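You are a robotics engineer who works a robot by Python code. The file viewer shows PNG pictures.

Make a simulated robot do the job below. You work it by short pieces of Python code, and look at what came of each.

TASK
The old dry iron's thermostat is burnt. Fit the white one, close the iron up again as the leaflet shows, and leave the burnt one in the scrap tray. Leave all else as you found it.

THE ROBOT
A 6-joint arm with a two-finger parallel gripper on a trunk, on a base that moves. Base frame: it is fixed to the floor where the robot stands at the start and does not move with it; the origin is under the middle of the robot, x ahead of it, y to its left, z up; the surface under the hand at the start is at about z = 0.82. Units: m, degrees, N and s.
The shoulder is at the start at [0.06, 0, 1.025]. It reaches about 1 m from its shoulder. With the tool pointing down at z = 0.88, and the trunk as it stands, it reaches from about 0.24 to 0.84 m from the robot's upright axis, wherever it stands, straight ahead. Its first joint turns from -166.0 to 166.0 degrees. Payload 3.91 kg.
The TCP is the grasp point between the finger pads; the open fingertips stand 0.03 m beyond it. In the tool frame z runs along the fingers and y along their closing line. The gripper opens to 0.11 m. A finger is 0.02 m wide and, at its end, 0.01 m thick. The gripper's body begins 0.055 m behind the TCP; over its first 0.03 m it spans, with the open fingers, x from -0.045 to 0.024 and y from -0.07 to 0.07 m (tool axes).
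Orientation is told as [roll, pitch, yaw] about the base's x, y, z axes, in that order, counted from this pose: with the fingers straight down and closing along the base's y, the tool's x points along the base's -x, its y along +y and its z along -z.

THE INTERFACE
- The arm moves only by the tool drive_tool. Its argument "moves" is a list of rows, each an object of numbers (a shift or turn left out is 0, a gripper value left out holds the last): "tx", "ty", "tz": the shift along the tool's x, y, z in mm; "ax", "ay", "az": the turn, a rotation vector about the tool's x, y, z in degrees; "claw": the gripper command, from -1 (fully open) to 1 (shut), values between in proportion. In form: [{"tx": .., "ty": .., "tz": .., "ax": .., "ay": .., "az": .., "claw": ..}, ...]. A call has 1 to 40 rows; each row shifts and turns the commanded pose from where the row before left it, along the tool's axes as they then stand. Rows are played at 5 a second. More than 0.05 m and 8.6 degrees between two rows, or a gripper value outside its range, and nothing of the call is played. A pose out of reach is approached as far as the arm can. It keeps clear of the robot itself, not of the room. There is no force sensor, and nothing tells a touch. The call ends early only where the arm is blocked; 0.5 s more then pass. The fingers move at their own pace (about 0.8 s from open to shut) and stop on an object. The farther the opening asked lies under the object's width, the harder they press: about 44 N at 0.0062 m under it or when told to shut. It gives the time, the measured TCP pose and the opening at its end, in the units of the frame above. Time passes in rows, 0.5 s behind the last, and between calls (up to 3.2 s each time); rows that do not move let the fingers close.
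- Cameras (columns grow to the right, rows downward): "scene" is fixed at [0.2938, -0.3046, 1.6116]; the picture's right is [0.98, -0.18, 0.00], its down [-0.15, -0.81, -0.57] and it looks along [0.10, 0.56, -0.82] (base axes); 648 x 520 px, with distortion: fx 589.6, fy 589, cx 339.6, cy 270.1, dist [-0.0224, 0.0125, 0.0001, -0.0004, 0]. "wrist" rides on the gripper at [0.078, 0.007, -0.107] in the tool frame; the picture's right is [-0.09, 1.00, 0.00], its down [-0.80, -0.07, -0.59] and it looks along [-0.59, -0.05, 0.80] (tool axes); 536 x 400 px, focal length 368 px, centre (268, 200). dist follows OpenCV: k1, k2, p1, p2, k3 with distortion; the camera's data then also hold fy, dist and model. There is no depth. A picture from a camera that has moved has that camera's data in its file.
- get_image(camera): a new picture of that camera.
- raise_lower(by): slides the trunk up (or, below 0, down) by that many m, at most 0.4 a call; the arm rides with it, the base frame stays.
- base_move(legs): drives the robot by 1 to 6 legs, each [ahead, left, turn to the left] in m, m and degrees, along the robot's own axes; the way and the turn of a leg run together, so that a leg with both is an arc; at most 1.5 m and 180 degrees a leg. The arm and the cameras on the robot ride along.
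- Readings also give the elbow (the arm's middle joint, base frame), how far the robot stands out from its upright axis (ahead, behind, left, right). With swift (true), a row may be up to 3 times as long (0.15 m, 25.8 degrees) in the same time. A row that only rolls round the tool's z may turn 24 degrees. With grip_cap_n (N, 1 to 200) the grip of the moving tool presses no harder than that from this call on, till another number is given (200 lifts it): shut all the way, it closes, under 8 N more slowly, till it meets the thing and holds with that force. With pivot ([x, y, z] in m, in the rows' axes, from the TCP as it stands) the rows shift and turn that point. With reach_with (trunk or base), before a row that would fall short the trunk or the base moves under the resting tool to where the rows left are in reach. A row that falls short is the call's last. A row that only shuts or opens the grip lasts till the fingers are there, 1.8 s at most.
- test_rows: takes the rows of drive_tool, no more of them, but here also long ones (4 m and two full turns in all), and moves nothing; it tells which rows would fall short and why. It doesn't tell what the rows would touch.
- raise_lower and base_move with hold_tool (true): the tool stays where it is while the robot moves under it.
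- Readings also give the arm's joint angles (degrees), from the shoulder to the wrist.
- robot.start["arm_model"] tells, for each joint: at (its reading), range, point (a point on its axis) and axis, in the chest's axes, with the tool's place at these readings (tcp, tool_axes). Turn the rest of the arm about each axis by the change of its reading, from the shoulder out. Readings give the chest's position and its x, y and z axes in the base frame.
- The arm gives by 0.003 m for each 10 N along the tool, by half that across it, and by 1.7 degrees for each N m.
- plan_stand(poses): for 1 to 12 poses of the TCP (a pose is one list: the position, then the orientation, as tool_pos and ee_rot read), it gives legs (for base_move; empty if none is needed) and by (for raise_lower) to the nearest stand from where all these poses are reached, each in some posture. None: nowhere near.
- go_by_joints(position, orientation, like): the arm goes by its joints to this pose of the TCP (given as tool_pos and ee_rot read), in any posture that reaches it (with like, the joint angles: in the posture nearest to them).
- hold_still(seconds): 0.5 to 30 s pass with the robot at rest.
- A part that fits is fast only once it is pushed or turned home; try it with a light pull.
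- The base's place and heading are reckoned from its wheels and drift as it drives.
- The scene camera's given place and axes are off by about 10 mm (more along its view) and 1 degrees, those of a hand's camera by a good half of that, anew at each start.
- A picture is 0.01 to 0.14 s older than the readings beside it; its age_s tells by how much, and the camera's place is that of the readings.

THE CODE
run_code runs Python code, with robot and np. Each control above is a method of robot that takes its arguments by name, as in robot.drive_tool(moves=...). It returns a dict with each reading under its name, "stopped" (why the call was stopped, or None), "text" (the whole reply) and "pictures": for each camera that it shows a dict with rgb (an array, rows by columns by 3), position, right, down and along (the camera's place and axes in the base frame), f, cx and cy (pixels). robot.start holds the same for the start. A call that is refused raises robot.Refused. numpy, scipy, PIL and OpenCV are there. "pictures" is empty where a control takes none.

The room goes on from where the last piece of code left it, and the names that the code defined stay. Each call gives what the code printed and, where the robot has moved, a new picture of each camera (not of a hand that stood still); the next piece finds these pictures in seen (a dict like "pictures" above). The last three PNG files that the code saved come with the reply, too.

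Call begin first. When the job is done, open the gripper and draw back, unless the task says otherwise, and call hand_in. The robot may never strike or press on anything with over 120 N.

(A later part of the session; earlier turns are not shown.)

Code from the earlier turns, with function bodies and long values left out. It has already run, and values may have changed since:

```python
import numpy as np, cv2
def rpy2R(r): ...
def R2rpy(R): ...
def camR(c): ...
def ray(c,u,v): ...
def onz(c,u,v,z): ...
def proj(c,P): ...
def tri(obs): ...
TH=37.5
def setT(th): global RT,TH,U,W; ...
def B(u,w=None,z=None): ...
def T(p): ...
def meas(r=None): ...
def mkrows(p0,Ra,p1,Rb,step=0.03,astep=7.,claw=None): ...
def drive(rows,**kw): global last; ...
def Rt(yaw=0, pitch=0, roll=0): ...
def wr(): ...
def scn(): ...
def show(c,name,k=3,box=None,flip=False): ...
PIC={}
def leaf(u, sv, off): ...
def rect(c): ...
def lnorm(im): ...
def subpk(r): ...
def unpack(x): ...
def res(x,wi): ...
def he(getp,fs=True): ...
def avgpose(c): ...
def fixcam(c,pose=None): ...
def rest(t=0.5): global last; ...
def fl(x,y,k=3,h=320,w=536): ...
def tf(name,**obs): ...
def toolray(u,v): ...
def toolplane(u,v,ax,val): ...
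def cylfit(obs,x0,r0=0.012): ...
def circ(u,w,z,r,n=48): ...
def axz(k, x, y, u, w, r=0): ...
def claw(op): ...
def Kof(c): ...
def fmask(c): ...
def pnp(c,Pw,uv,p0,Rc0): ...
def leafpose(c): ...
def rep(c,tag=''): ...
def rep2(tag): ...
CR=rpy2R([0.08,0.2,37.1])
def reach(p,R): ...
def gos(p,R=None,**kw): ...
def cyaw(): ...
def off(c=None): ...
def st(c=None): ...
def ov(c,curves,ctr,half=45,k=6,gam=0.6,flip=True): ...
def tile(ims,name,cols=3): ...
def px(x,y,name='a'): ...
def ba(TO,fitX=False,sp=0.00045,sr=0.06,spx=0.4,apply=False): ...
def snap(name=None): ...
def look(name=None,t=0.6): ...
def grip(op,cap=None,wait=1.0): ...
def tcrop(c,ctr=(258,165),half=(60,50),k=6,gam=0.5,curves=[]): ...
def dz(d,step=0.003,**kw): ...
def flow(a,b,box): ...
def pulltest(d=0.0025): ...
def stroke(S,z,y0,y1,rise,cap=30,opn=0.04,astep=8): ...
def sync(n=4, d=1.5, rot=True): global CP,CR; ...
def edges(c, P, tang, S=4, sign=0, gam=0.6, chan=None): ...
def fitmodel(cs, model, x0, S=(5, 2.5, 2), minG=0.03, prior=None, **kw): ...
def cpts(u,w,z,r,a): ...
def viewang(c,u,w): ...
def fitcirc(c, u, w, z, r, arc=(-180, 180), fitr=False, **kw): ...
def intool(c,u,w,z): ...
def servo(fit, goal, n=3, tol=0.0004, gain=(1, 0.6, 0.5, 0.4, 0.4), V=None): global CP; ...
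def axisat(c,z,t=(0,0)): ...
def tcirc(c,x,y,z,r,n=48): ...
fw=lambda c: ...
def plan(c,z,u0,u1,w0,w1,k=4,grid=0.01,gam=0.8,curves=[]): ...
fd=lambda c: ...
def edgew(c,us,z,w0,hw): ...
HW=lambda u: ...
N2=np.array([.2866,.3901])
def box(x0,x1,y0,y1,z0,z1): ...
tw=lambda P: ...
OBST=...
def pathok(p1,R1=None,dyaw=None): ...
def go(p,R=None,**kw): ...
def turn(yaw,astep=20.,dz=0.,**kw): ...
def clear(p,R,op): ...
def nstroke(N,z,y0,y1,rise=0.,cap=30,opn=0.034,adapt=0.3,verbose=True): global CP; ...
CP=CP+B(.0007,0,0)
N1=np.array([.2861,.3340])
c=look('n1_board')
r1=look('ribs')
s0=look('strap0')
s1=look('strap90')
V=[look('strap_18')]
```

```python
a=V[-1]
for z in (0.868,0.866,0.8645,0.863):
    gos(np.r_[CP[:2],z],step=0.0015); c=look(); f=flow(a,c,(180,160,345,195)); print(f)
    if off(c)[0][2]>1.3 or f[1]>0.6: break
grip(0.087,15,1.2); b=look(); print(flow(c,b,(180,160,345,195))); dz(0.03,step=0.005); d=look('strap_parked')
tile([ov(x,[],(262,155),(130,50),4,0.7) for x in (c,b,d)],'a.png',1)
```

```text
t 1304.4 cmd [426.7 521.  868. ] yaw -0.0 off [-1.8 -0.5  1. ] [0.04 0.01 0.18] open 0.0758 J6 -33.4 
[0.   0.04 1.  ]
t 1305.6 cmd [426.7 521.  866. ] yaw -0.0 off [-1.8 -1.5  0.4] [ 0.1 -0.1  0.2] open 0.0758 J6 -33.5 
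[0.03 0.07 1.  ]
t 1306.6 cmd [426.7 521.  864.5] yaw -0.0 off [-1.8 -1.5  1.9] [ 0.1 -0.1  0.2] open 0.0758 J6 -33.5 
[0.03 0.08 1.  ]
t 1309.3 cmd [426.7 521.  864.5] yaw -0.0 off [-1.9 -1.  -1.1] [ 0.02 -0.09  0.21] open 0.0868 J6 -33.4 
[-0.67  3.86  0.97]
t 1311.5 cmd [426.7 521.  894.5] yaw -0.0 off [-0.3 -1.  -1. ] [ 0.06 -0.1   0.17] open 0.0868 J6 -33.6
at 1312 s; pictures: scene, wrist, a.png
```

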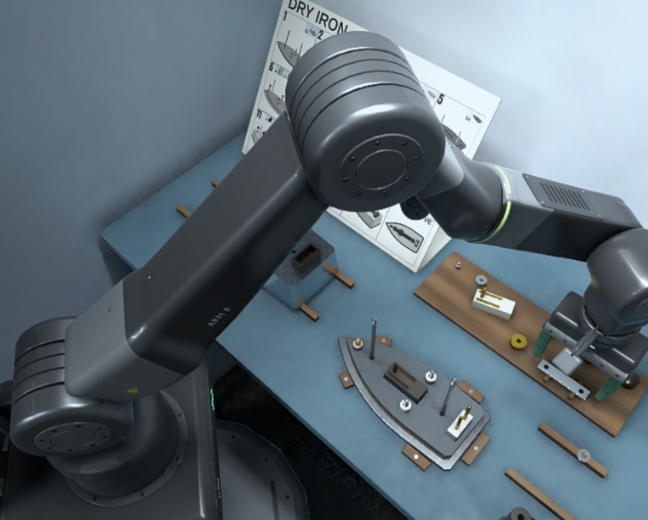

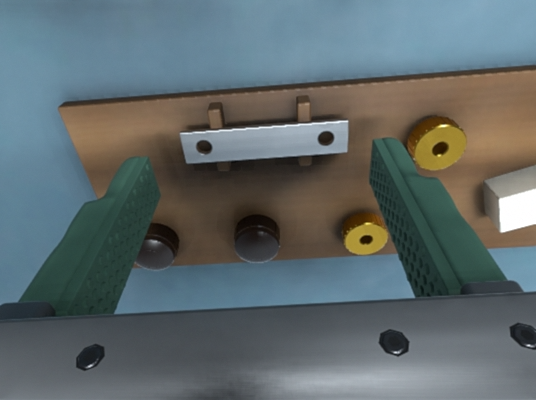

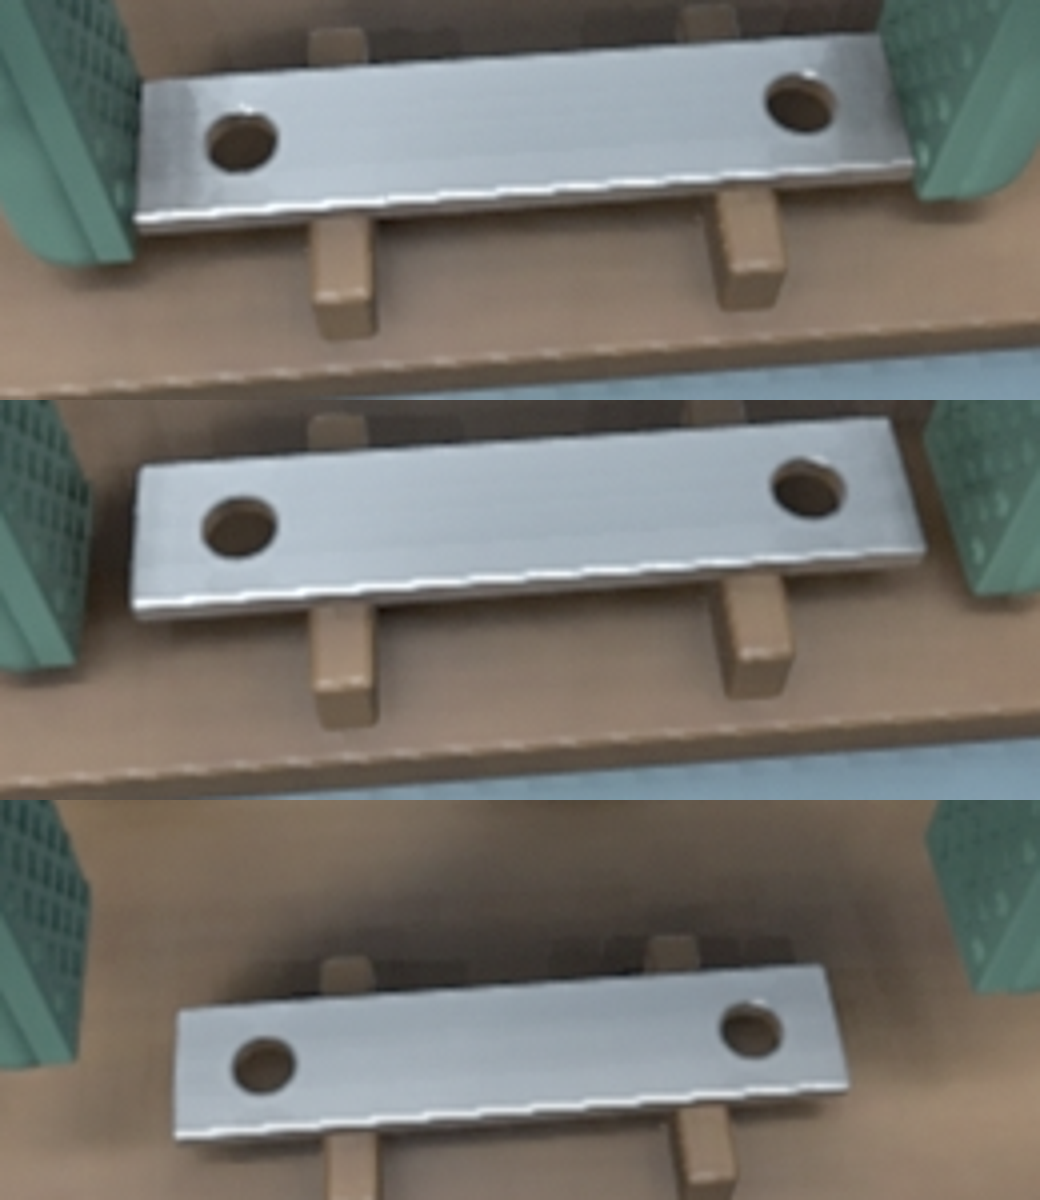

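```python
gos(B(0.40,0.48,1.0)); grip(0.036,30,0.8); gos(B(0.265,0.345,1.0)); t0=look('bt0'); turn(90); gos(B(0.265,0.3622,1.0)); t1=look('bt90h'); gos(B(0.265,0.3622,0.935),step=0.012); sync(3); gos(B(0.265,0.3622,0.92),Rt(90),step=0.004); t2=look('bt90')
tile([plan(t0,.860,.225,.31,.32,.405,9,0.005,0.6),plan(t2,.860,.225,.31,.32,.405,9,0.005,0.6)],'a.png',2)
```

```text
t 1318.3 cmd [ 265.  345. 1000.] yaw -0.0 off [ 0.6 -2.7  0.4] [-0.13 -0.11  0.17] open 0.0359 J6 -27.8 
t 1321.0 cmd [ 265.   362.2 1000. ] yaw 90.0 off [ 1.6 -0.8 -0.8] [0.15 0.38 0.04] open 0.0359 J6 -117.1 
  sync [-1.1 -1.   0.4] sd [0.2 0.4 0.5] [0.11 0.26 0.03]
t 1327.4 cmd [265.  362.2 920. ] yaw 90.0 off [-1.7  0.3 -0.7] [-0.08 -0.09  0.1 ] open 0.0359 J6 -116.2
at 1327 s; pictures: scene, wrist, a.png
```

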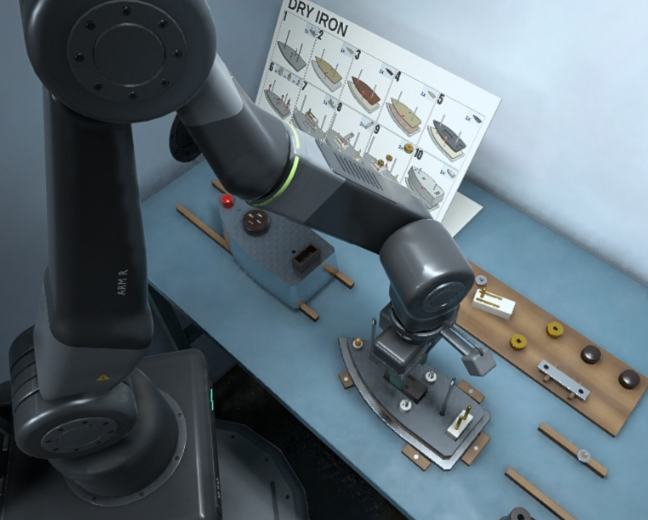

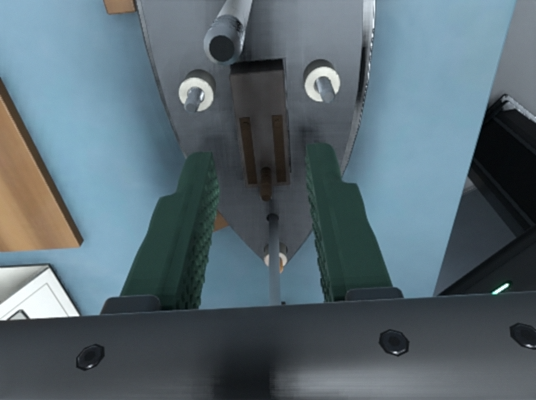

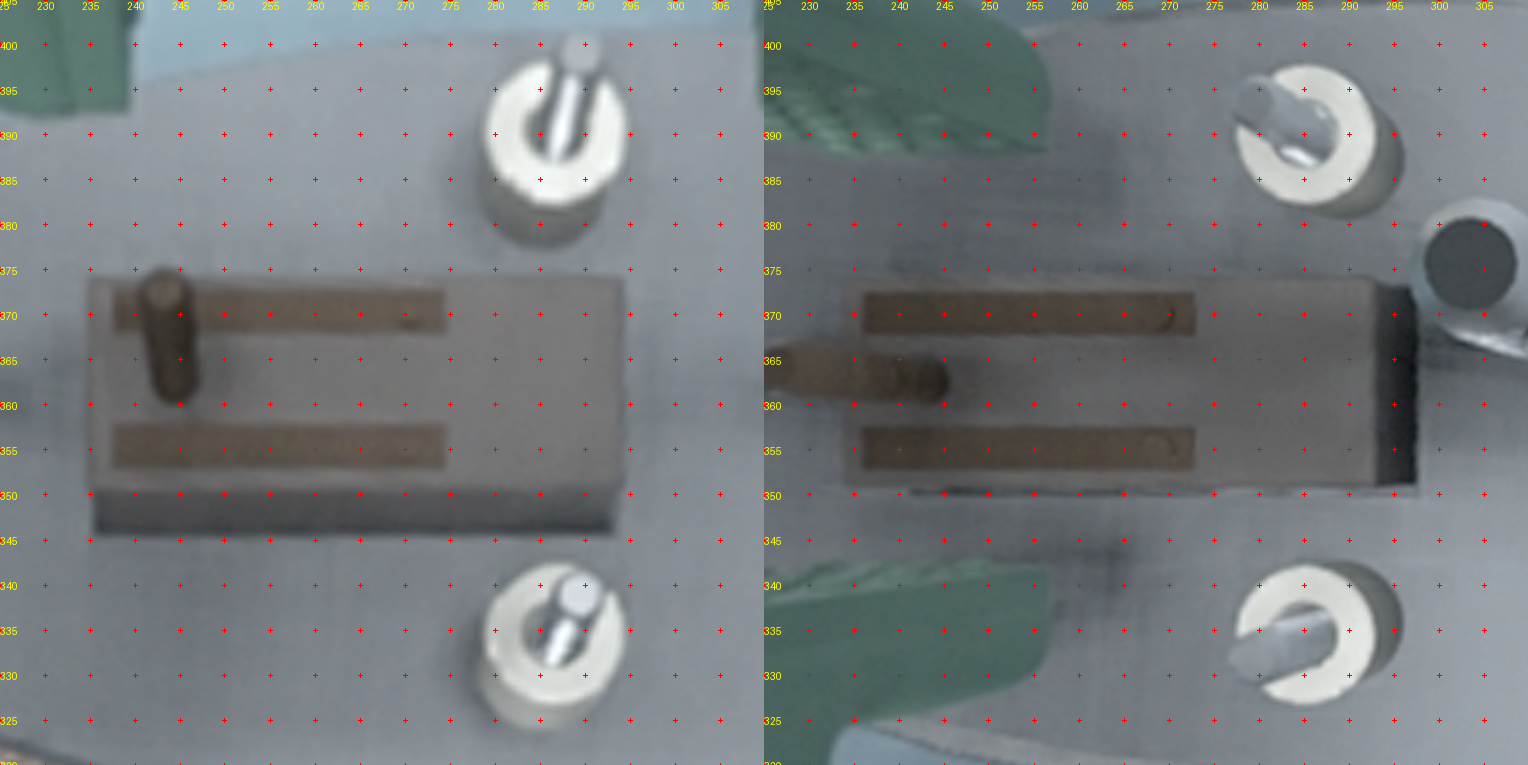

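```python
CP=CP+B(-0.001,0,0); gos(B(0.2635,0.3622,0.882),step=0.004); V=[look('bt_open')]; print(clear(CP,CR,.036))
print(grip(0,20,1.5)); V.append(look('bt_grip')); dz(0.003,step=0.001); V.append(look('bt_3')); assert off(V[-1])[0][2]>-2.5
dz(0.008,step=0.002); V.append(look('bt_11')); 
tile([ov(x,[],(262,160),(95,150),2,0.7) for x in V],'a.png',4)
```

```text
t 1330.4 cmd [263.5 362.2 882. ] yaw 90.0 off [ 0.8 -0.2  0.7] [-0.01 -0.1   0.06] open 0.0359 J6 -116.3 
(0.011000000000000038, 'studR', 3)
0.0234
t 1333.6 cmd [263.5 362.2 882. ] yaw 90.0 off [ 0.2 -0.1  0.1] [-0.1   0.07  0.03] open 0.0234 J6 -116.4 
t 1334.9 cmd [263.5 362.2 885. ] yaw 90.0 off [ 1.7 -0.2  0.2] [-0.32 -0.    0.06] open 0.0234 J6 -116.2 
t 1336.6 cmd [263.5 362.2 893. ] yaw 90.0 off [ 2.2 -0.5 -0.2] [-0.16  0.06  0.18] open 0.0234 J6 -116.4
at 1337 s; pictures: scene, wrist, a.png
```

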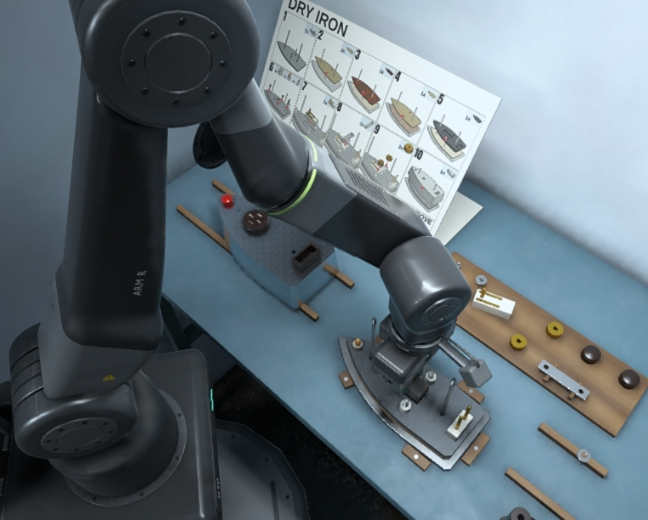

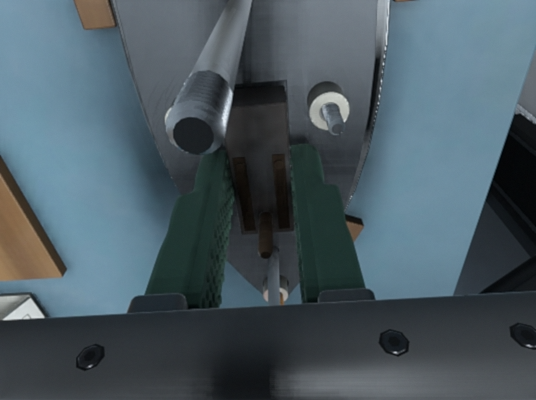

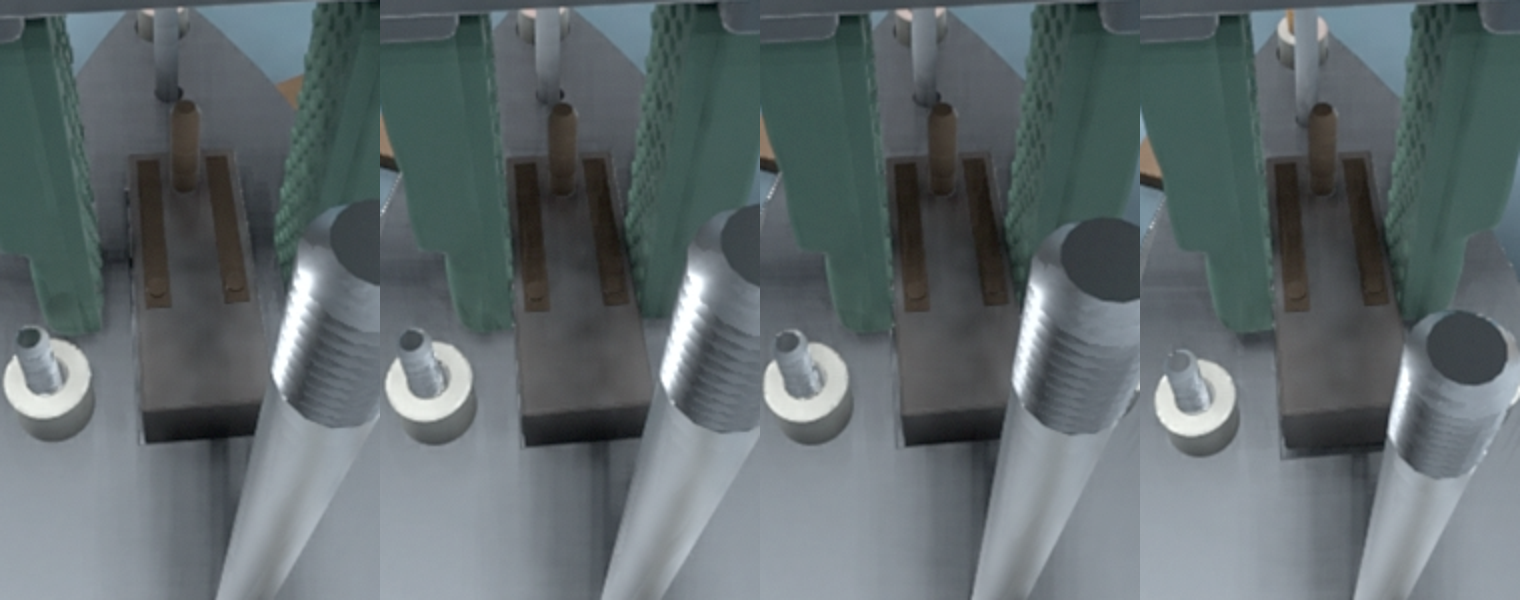

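```python
dz(0.02,step=0.004); look('bt_31'); gos(np.r_[CP[:2],1.02],step=0.012); del OBST['spindle']
gos(B(0.60,0.45,1.0),step=0.025); gos(B(0.60,0.45,0.89),step=0.015); gos(B(0.60,0.45,0.877),step=0.004); sync(3); gos(B(0.60,0.45,0.869),Rt(90),step=0.003); a=look()
for z in (0.865,0.863,0.8615,0.860):
    gos(np.r_[CP[:2],z],step=0.0015); c=look()
    if off(c)[0][2]>1.3: break
grip(0.04,20,1.2); b=look(); dz(0.04,step=0.006); d=look('bt_parked')
tile([ov(x,[],(262,160),(95,120),2,0.7) for x in (a,c,b,d)],'a.png',4)
```

```text
t 1338.5 cmd [263.5 362.2 913. ] yaw 90.0 off [ 1.7 -0.3  0.3] [-0.25  0.01  0.19] open 0.0234 J6 -116.4 
  sync [1.4 0.1 0.4] sd [0.6 0.  0.3] [ 0.05 -0.06  0.01]
t 1352.4 cmd [600. 450. 869.] yaw 90.0 off [-0.3  0.9  0.1] [ 0.11 -0.08  0.13] open 0.0233 J6 -139.1 
t 1353.8 cmd [600. 450. 865.] yaw 90.0 off [1.3 0.8 1.3] [ 0.11 -0.07  0.05] open 0.0233 J6 -139.1 
t 1355.1 cmd [600. 450. 863.] yaw 90.0 off [ 0.3  1.4 -0.6] [ 0.03 -0.05  0.04] open 0.0233 J6 -139.1 
t 1356.2 cmd [600.  450.  861.5] yaw 90.0 off [0.1 1.  0. ] [ 0.09 -0.02  0.06] open 0.0233 J6 -139.2 
t 1357.2 cmd [600. 450. 860.] yaw 90.0 off [0.1 1.1 1.4] [0.   0.06 0.13] open 0.0233 J6 -139.2 
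t 1359.9 cmd [600. 450. 860.] yaw 90.0 off [1.3 0.4 0.1] [0.03 0.12 0.12] open 0.0403 J6 -139.2 
t 1362.3 cmd [600. 450. 900.] yaw 90.0 off [0.6 0.2 0.6] [0.02 0.11 0.09] open 0.0403 J6 -139.2
at 1362 s; pictures: scene, wrist, a.png
```

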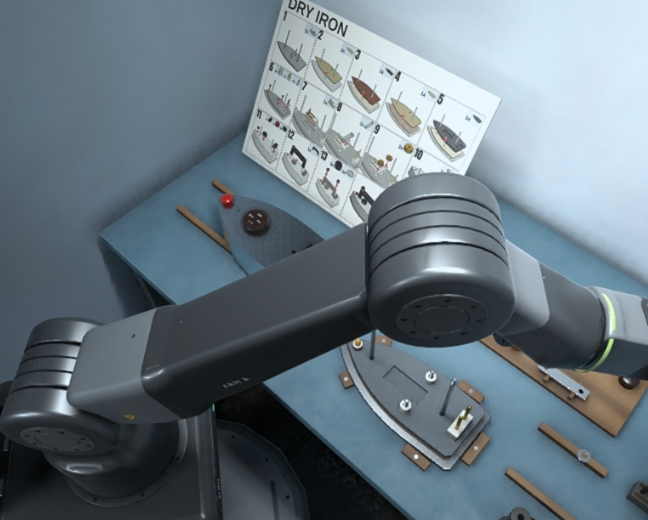

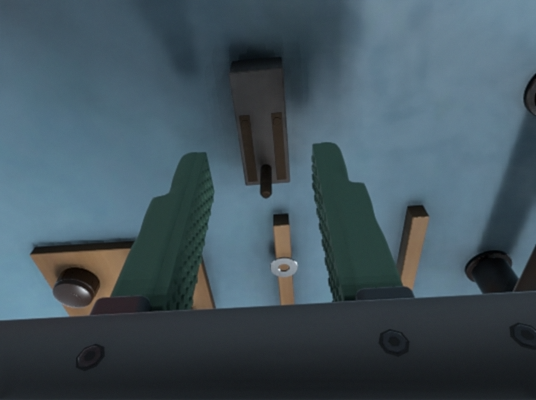

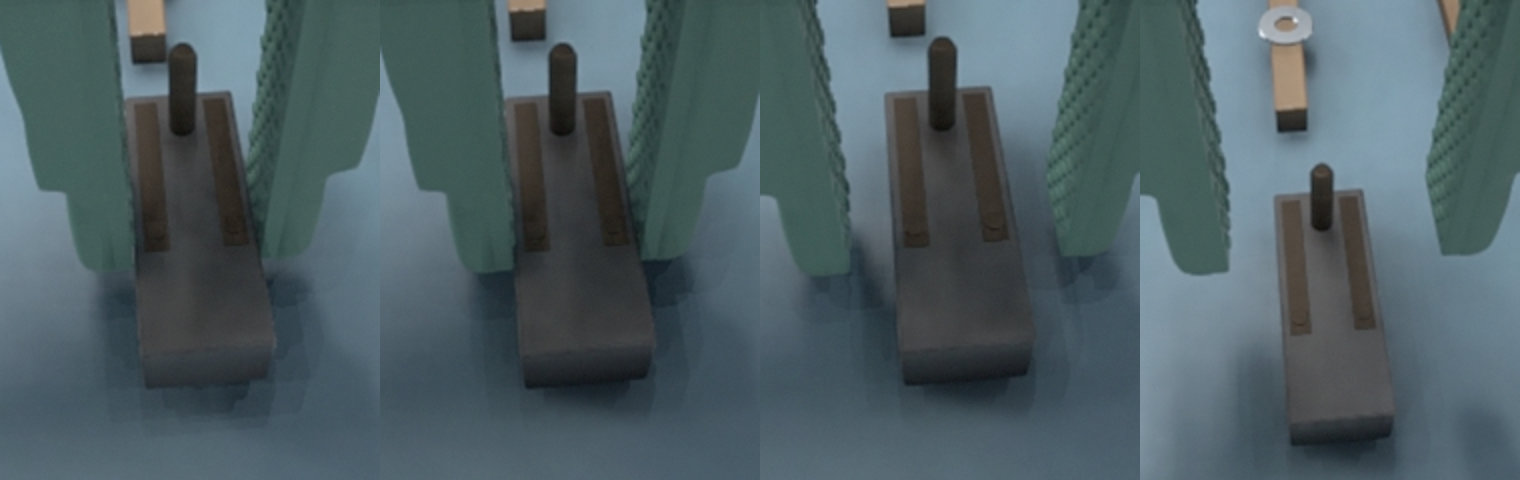

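```python
gos(B(0.57,0.44,1.01)); gos(B(0.265,0.3622,1.01)); gos(B(0.265,0.3622,0.93),step=0.012); p1=look('pk90'); gos(B(0.265,0.3622,0.995),step=0.015); turn(0); gos(B(0.265,0.345,0.995)); p0=look('pk0')
tile([plan(p0,.8465,.225,.31,.32,.405,9,0.005,0.8),plan(p1,.8465,.225,.31,.32,.405,9,0.005,0.8)],'a.png',2)
gos(B(0.2805,0.5609,0.995)); turn(107.4); grip(0.036,20,0.8); gos(B(0.2805,0.5609,0.92),step=0.012); sync(3); gos(B(0.2805,0.5609,0.905),Rt(107.4),step=0.004); w1=look('white_above')
def rectpts(u,w,z,ang,L,Wd,sides='FBLR',n=10,m=0.15):
    a=np.array([np.cos(ang),np.sin(ang)]); b=np.array([-a[1],a[0]]); t=np.linspace(-.5+m/2,.5-m/2,n); P=[];Tn=[]
    for s_ in sides:
        if s_=='F': p=-a*L/2+np.outer(t*Wd,b); d=-b
        if s_=='B': p=a*L/2+np.outer(t*Wd,b); d=b
        if s_=='L': p=-b*Wd/2+np.outer(t*L,a); d=a
        if s_=='R': p=b*Wd/2+np.outer(t*L,a); d=-a
        P.append(np.c_[p+[u,w],np.full(n,z)]); Tn.append(np.tile(np.r_[d,0],(n,1)))
    return B(np.vstack(P)),B(np.vstack(Tn))
def rect(u,w,z,ang,L,Wd):
    a=np.array([np.cos(ang),np.sin(ang)]); b=np.array([-a[1],a[0]]); q=np.array([[-1,-1],[1,-1],[1,1],[-1,1],[-1,-1]])/2
    return B(np.c_[q[:,:1]*L*a+q[:,1:]*Wd*b+[u,w],np.full(5,z)])
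x,e=fitmodel([w1],lambda x,c:rectpts(x[0],x[1],.846,x[2],.060,.024),[.2805,.5609,np.radians(17.4)],S=(4,2,1.5)); print(x[:2]*1000,np.degrees(x[2]),e,axisat(w1,.84)*1000,R2rpy(w1['R'])[2]-TH-90)
tile([ov(w1,[rect(x[0],x[1],.846,x[2],.06,.024)],B(x[0],x[1],.846),(70,80),5,1.0)],'b.png')
```

```text
t 1369.7 cmd [265.  362.2 930. ] yaw 90.0 off [-0.5 -1.6 -0. ] [-0.02 -0.    0.11] open 0.0403 J6 -116.5 
t 1373.7 cmd [265. 345. 995.] yaw -0.0 off [-1.1  2.   1.2] [-0.1   0.11 -0.07] open 0.0403 J6 -27.4 
  sync [ 0.4  1.8 -0. ] sd [0.4 0.5 0.3] [ 0.13 -0.18  0.07]
t 1385.4 cmd [280.5 560.9 905. ] yaw 107.4 off [-0.2 -1.5  0.3] [ 0.12 -0.16  0.07] open 0.0363 J6 -126.3 
[280.2771 560.067 ] 17.35096393876712 (38, 0.12) [280.4311 559.5093] 17.47040379354867
at 1385 s; pictures: scene, wrist, a.png, b.png
```

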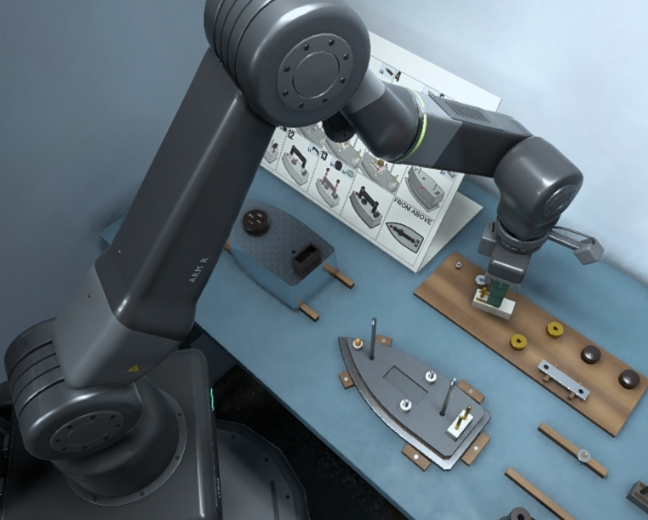

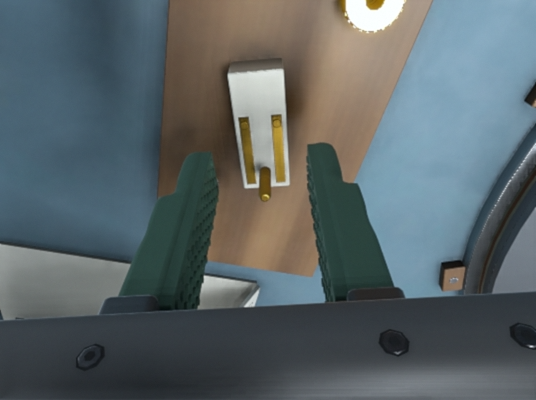

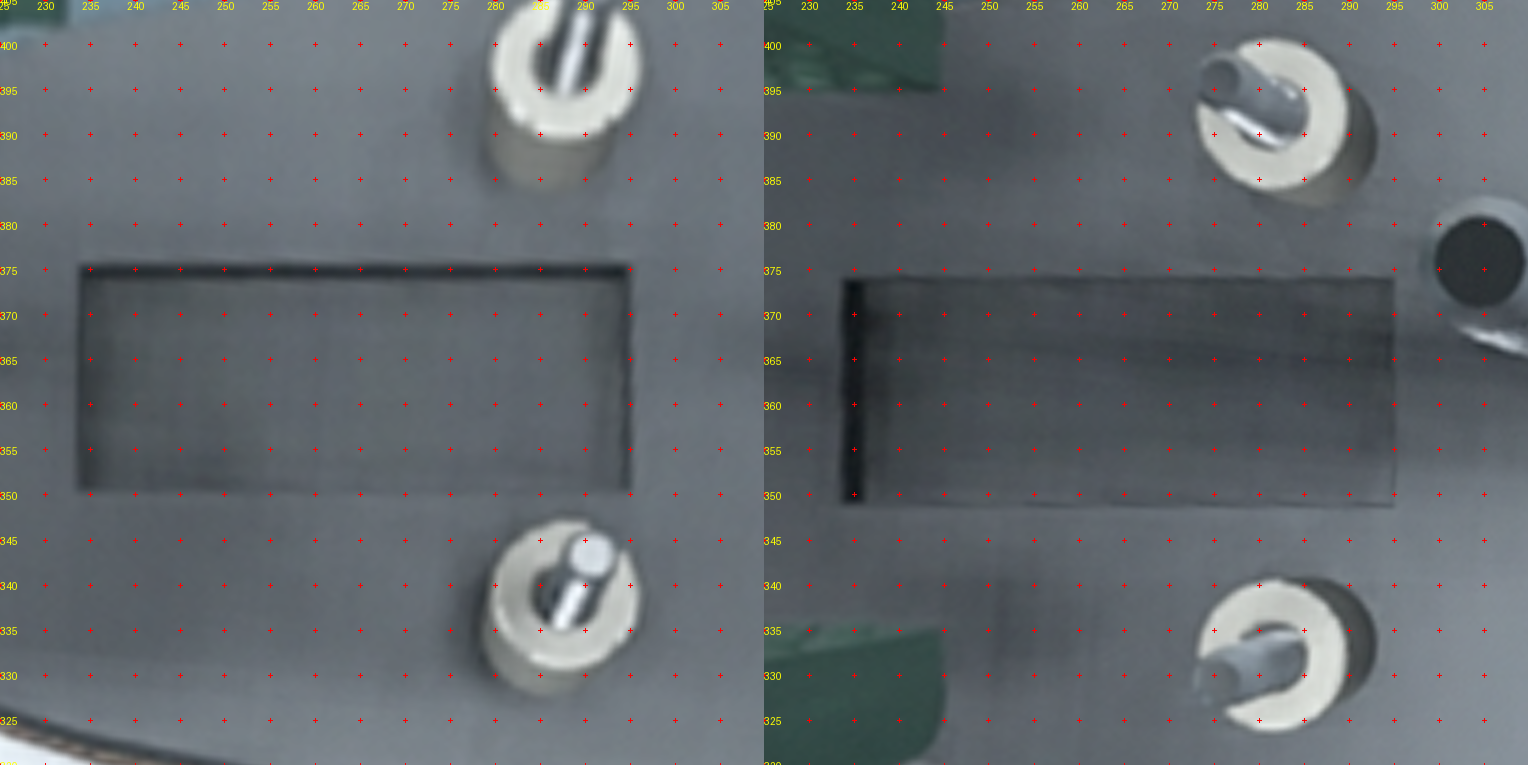

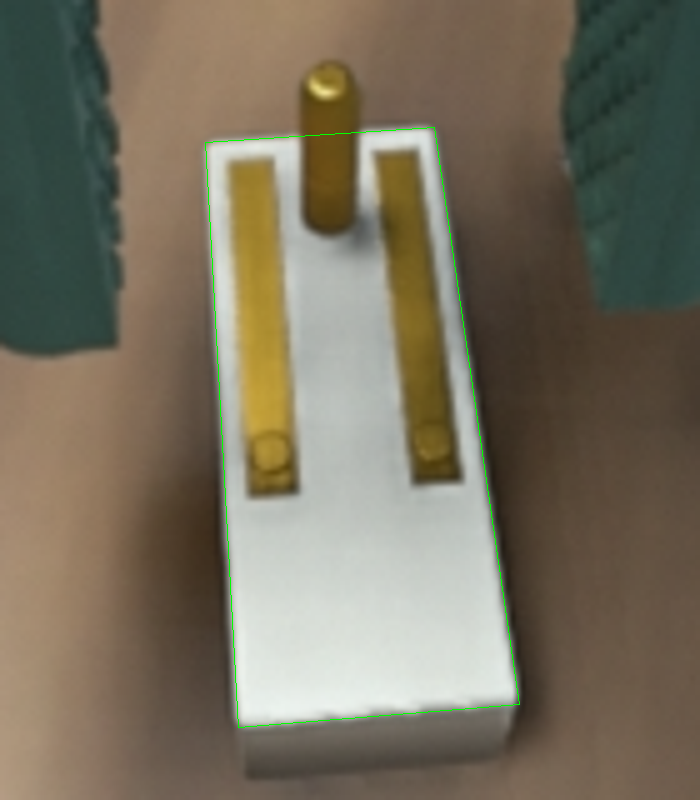

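```python
CP=CP+B(0,-0.001,0); gos(B(0.2796,0.5600,0.868),step=0.004); V=[look()]
print(grip(0,20,1.5)); V.append(look('wt_grip')); dz(0.03,step=0.004); V.append(look('wt_up'))
def trect(c,x,L,Wd,z,**kw):
    # rectangle given in the tool frame: x=(tx,ty,angle)
    P,Tn=rectpts(x[0],x[1],z,x[2],L,Wd,**kw); P=T(P);Tn=T(Tn)
    return c['p']+P@c['R'].T,Tn@c['R'].T
c=V[-1]
def mdl(x,c):
    P,Tn=trect(c,x,.060,.024,x[3],n=16,m=.1); k=np.abs((P-c['p'])@c['R'][:,0]+0.002)>0.012
    return P[k],Tn[k]
xw,e=fitmodel([c],mdl,[0,0,0,.022],S=(4,2,1.5)); print(xw[[0,1,3]]*1000,np.degrees(xw[2]),e, V[1]['p'][2])
tile([ov(x,[x['p']+T(rect(xw[0],xw[1],xw[3],xw[2],.06,.024))@x['R'].T],(262,170),(60,100),4,1.0) for x in V],'a.png',3)
```

```text
t 1388.4 cmd [279.6 560.  868. ] yaw 107.4 off [-0.7 -0.   0.3] [ 0.08 -0.13  0.09] open 0.0363 J6 -126.1 
0.023
t 1392.6 cmd [279.6 560.  868. ] yaw 107.4 off [-0.7 -0.3  0.2] [-0.22  0.06  0.09] open 0.023 J6 -126.2 
t 1395.0 cmd [279.6 560.  898. ] yaw 107.4 off [-0.3 -1.2  0.3] [-0.29  0.1   0.1 ] open 0.023 J6 -126.2 
Traceback (most recent call last):
  File "code80", line 12, in <module>
    xw,e=fitmodel([c],mdl,[0,0,0,.022],S=(4,2,1.5)); print(xw[[0,1,3]]*1000,np.degrees(xw[2]),e, V[1]['p'][2])
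         ~~~~~~~~^^^^^^^^^^^^^^^^^^^^^^^^^^^^^^^^^^
  File "code35", line 27, in fitmodel
    so=least_squares(f,x,loss='cauchy',f_scale=0.4,x_scale=.001); x=so.x
  File "code35", line 24, in f
    o=[((proj(c,model(y,c)[0])-e)*nn).sum(1)[g>minG] for c,(e,nn,g) in zip(cs,E)]
         ~~~~~~~~~~~~~~~~~~~~~^~
ValueError: operands could not be broadcast together with shapes (52,2) (50,2)
at 1395 s; pictures: scene, wrist
```

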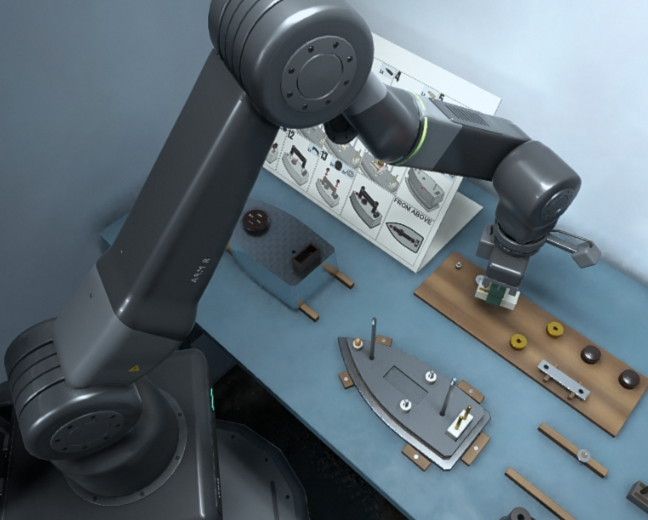

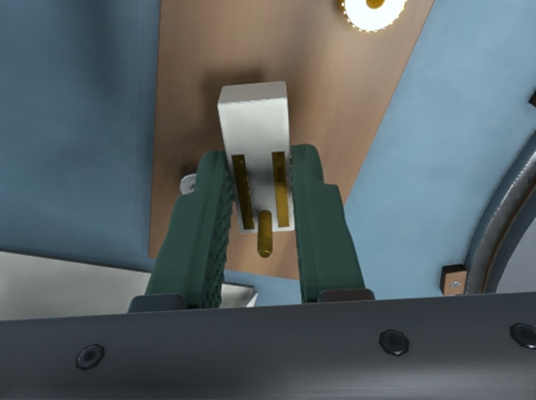

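```python
c=V[-1]
P0,_=rectpts(0,0,0,0,.06,.024,n=16,m=.1); KEEP=np.abs(T(P0)[:,0]+0.002)>0.012
def mdl(x,c):
    P,Tn=trect(c,x,.060,.024,.0222,n=16,m=.1); return P[KEEP],Tn[KEEP]
for c in (V[1],V[2]):
    xw,e=fitmodel([c],mdl,[0,0,0],S=(4,2,1.5)); print(xw[:2]*1000,np.degrees(xw[2]),e)
tile([ov(x,[x['p']+T(rect(xw[0],xw[1],.0222,xw[2],.06,.024))@x['R'].T],(262,170),(60,100),4,g) for x,g in [(V[1],1),(V[2],1),(PIC['bt_grip'],.6)]],'a.png',3)
```

```text
[ 1.5561 -0.3707] -0.11213184277252454 (47, 0.18)
[ 1.5276 -0.3135] -0.2516978605971216 (48, 0.16)
at 1395 s; pictures: a.png
```

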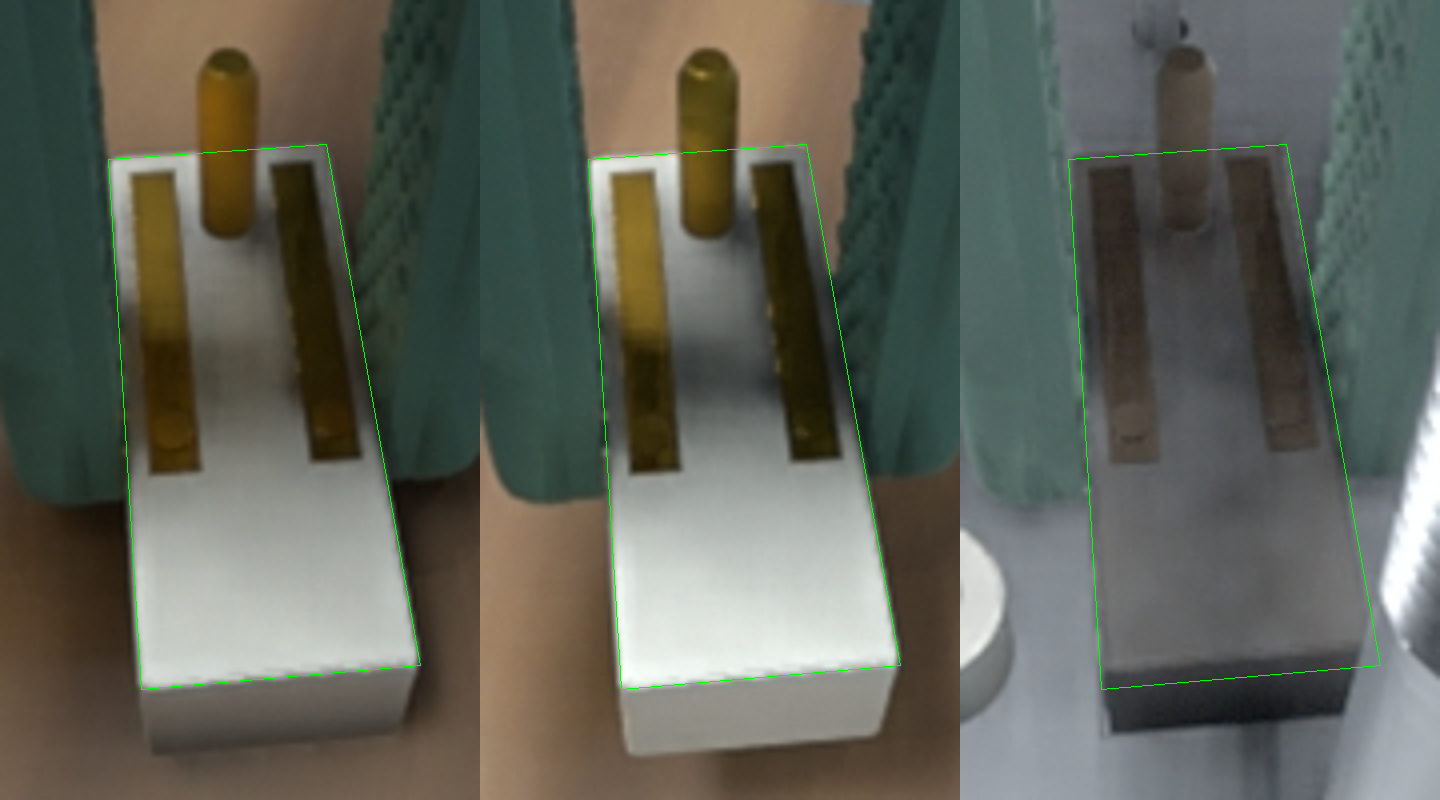

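```python
p1=PIC['pk90']
xp,e=fitmodel([p1],lambda x,c:rectpts(x[0],x[1],.8465,x[2],x[3],x[4]),[.2643,.3615,0,.0616,.0256],S=(2,1.5,1),minG=0.01); print('pocket',xp[[0,1,3,4]]*1000,np.degrees(xp[2]),e)
def spacer(c,N,arc=(-180,180),S=(5,2,1.5)):
    return fitcirc(c,*N,0.860,0.0077,arc=arc,S=S,sign=-1,minG=0.05)
sp=[]
for N in (N1,N2):
    x,e=spacer(p1,N,arc=(50,310)); sp.append(x); print(x*1000,e)
REL=[xp[:2]-x for x in sp]; print(np.array(REL)*1000)
gos(np.r_[CP[:2],1.02],step=0.015); gos(B(0.2628,0.3622,1.02),Rt(90),step=0.02); gos(B(0.2628,0.3622,0.935),step=0.01); gos(B(0.2628,0.3622,0.92),step=0.004); sync(3); gos(B(0.2628,0.3622,0.905),Rt(90),step=0.003); c=look()
def tpoint(c,t): return T(c['p']+c['R']@np.array(t))
def heldc(c): return tpoint(c,[xw[0],xw[1],0.040])[:2]
s_=[spacer(c,N,arc=(50,310))[0] for N in (N1,N2)]; print([(x+r_-heldc(c))*1000 for x,r_ in zip(s_,REL)],'ang',np.degrees(np.arctan2(*(s_[1]-s_[0]))),np.degrees(np.arctan2(*(sp[1]-sp[0]))),R2rpy(c['R'])[2]-TH-90)
tile([ov(x,[circ(*q[0],.86,.0077),circ(*q[1],.86,.0077),rect(*(q[0]+REL[0]),.8465,xp[2],xp[3],xp[4])],(262,140),(105,100),4,0.8) for x,q in ((p1,sp),(c,s_))],'a.png',2)
```

```text
pocket [264.434  361.3927  61.4075  25.7334] 0.042334350105255845 (40, 0.08)
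[289.0268 334.3383] (30, 0.26)
[287.9971 392.6082] (10, 0.08)
[[-24.5928  27.0544]
 [-23.5631 -31.2156]]
  sync [-0.4 -1.3  1.9] sd [0.4 0.1 0.1] [-0.06 -0.1  -0.01]
t 1408.7 cmd [262.8 362.2 905. ] yaw 90.0 off [-0.7 -0.   1.3] [-0.08 -0.07 -0.03] open 0.023 J6 -115.8 
numpy/_core/fromnumeric.py:3860: RuntimeWarning: Mean of empty slice.
  return _methods._mean(a, axis=axis, dtype=dtype,
numpy/_core/_methods.py:144: RuntimeWarning: invalid value encountered in scalar divide
  ret = ret.dtype.type(ret / rcount)
[array([1.1628, 0.9382]), array([-0.592 , -3.5238])] ang -2.9623493274042954 -1.0123743882512968 -0.032110707377810854
at 1409 s; pictures: scene, wrist, a.png
```

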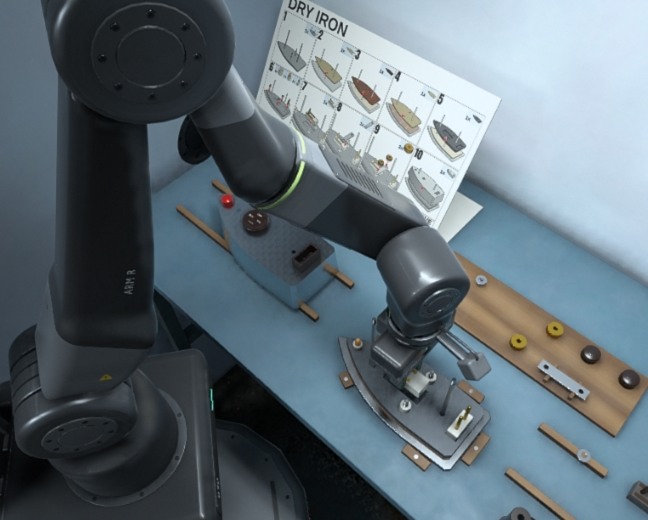

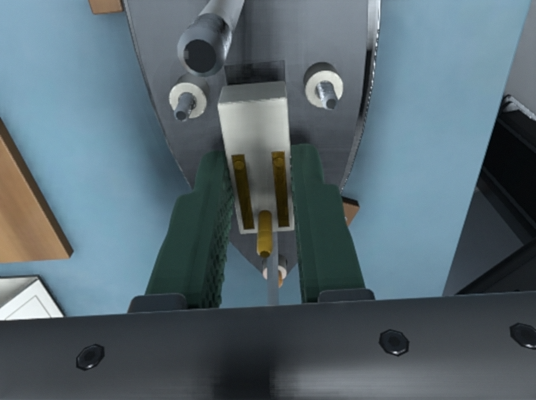

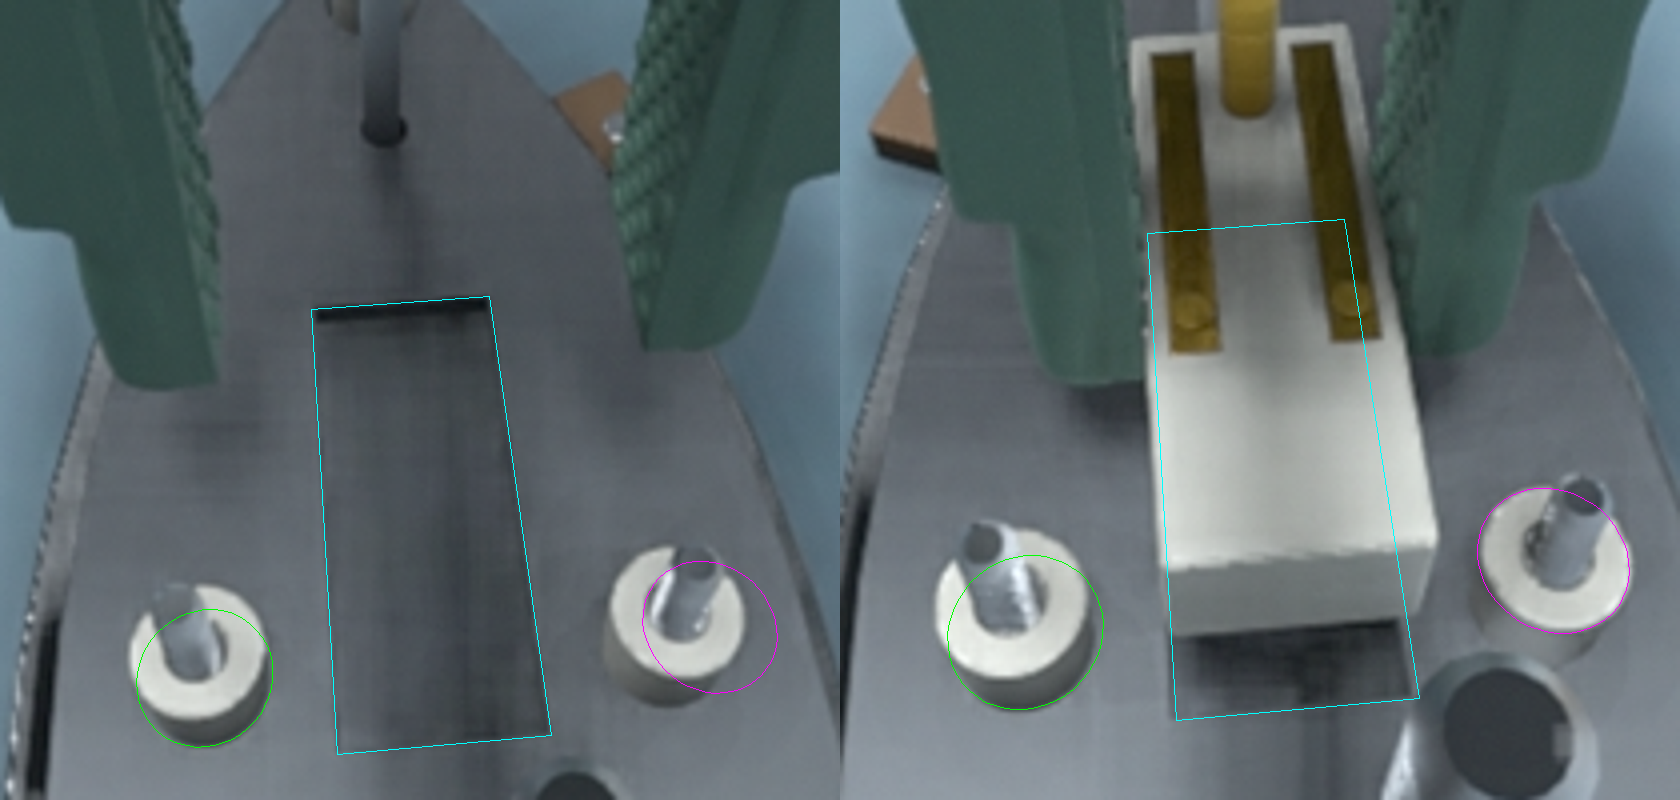

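```python
def spacer(c,N,arc=(50,310),S=(5,2,1.5)):
    return fitcirc(c,*N,0.860,0.0077,arc=arc,S=S,sign=1,minG=0.06)
sp=[spacer(p1,N)[0] for N in (N1,N2)]; REL=[xp[:2]-x for x in sp]; print(np.array(REL)*1000)
s_=[spacer(c,N)[0] for N in (N1,N2)]; print([(x+r_-heldc(c))*1000 for x,r_ in zip(s_,REL)],'ang',np.degrees(np.arctan2(*(s_[1]-s_[0]))),np.degrees(np.arctan2(*(sp[1]-sp[0]))),R2rpy(c['R'])[2]-TH-90)
c_hi=c
gos(np.r_[CP[:2],0.8895],step=0.002)
V=[]; c,e=servo(lambda c:spacer(c,N1)[0]+REL[0],heldc,n=3,tol=0.00035,V=V,gain=(.8,.5,.4,.4)); q=spacer(c,N1)[0]
tile([ov(c_hi,[circ(*s_[0],.86,.0077),circ(*s_[1],.86,.0077),rect(*(s_[0]+REL[0]),.8465,xp[2],xp[3],xp[4])],(262,140),(105,100),4,0.8),ov(c,[circ(*q,.86,.0077),rect(*(q+REL[0]),.8465,xp[2],xp[3],xp[4])],(262,140),(105,100),4,0.8)],'a.png',2)
```

```text
[[-21.5849  27.8678]
 [-21.6509 -27.9047]]
[array([1.0536, 0.3159]), array([1.0502, 0.2783])] ang 0.06434403508394908 0.06777012307040628 -0.032110707377810854
  err [0.91 0.19] z 890.6
  err [-0.41  0.04] z 890.7
  err [-0.4   0.05] z 890.7
  err [-0.76 -0.64] z 891.1
at 1415 s; pictures: scene, wrist, a.png
```

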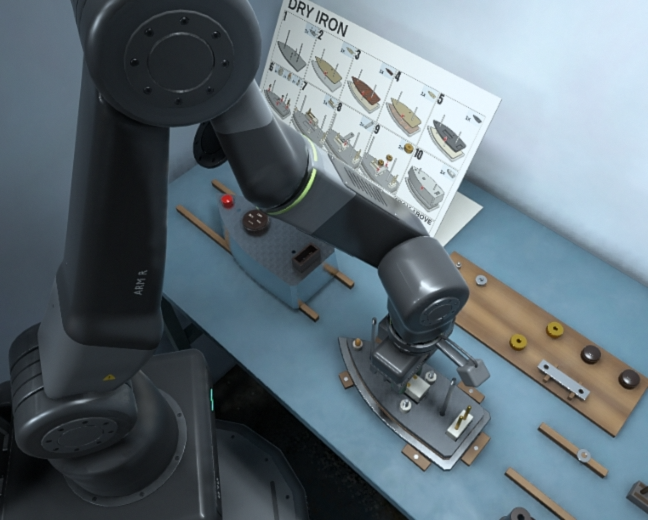

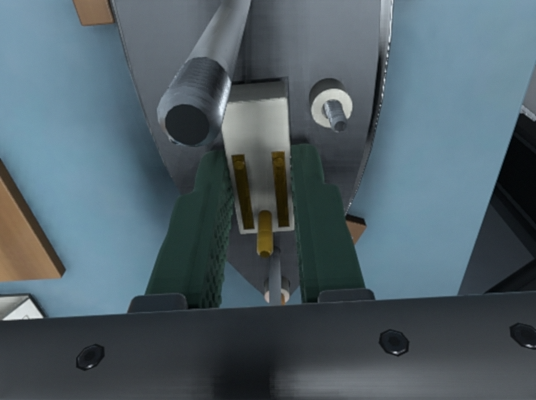

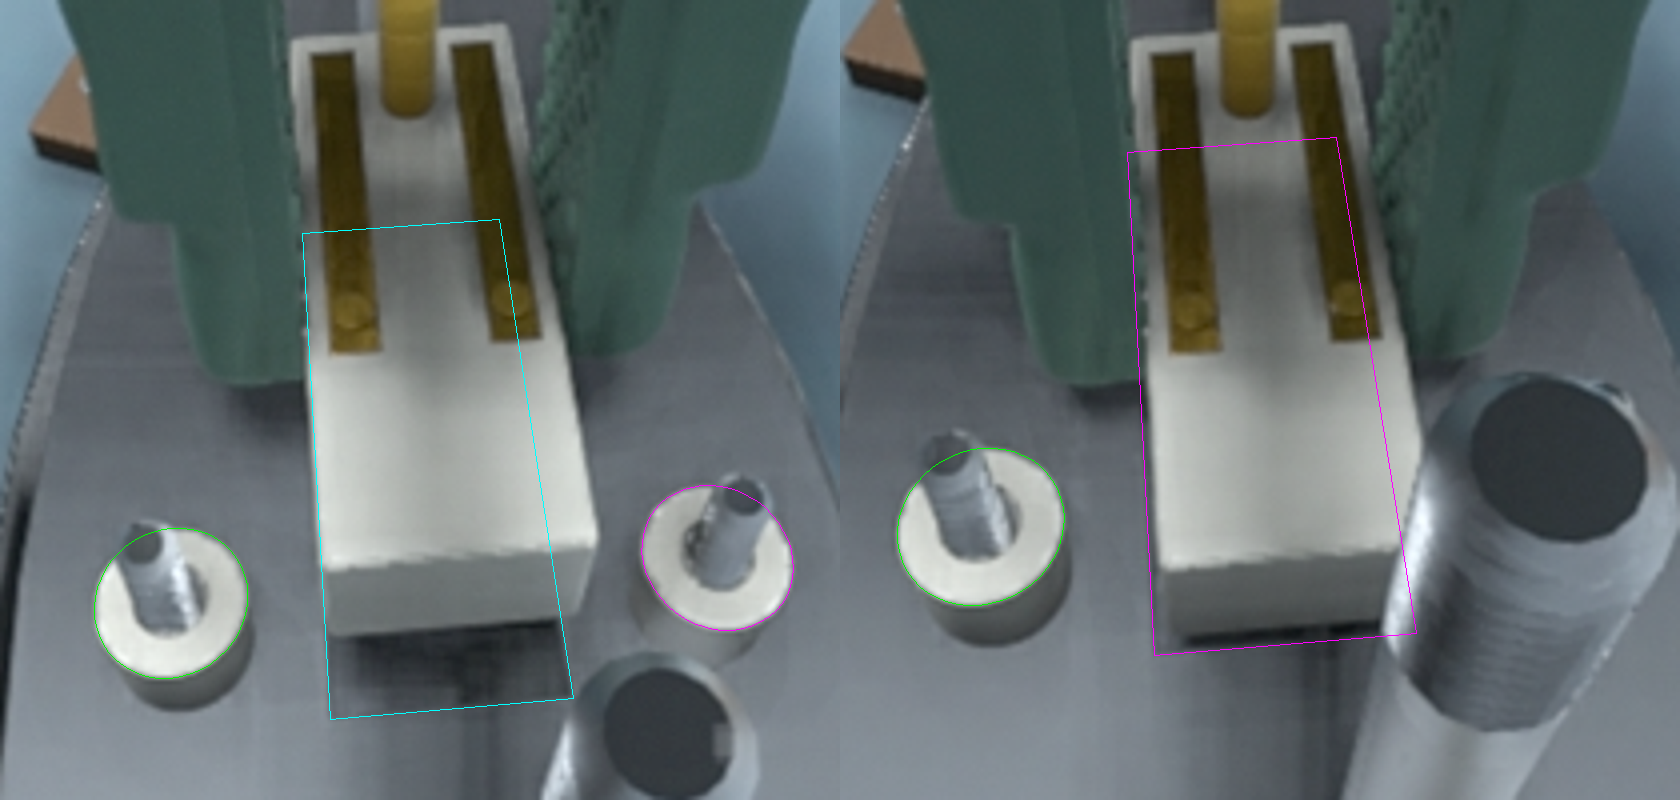

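```python
CP=CP+[0,0,0.0012]
gos(CP+B(-0.0003,-0.0002,0)+[0,0,0.8845-CP[2]],step=0.0015); a=look()
def err(c): return (spacer(c,N1)[0]+REL[0]-heldc(c))*1000
print(err(a),a['p'][2],flow(c,a,(232,150,290,232)))
tile([ov(x,[],(270,110),(85,55),6,0.7) for x in (a,PIC['bt_3'],PIC['bt_grip'])],'a.png',1)
```

```text
t 1417.1 cmd [262.9 362.2 884.5] yaw 90.0 off [-0.   0.3 -0.5] [-0.18 -0.06 -0.03] open 0.023 J6 -115.6 
[ 0.3521 -0.6229] 0.8839752550603329 [ 0.03 -0.07  0.99]
at 1417 s; pictures: scene, wrist, a.png
```

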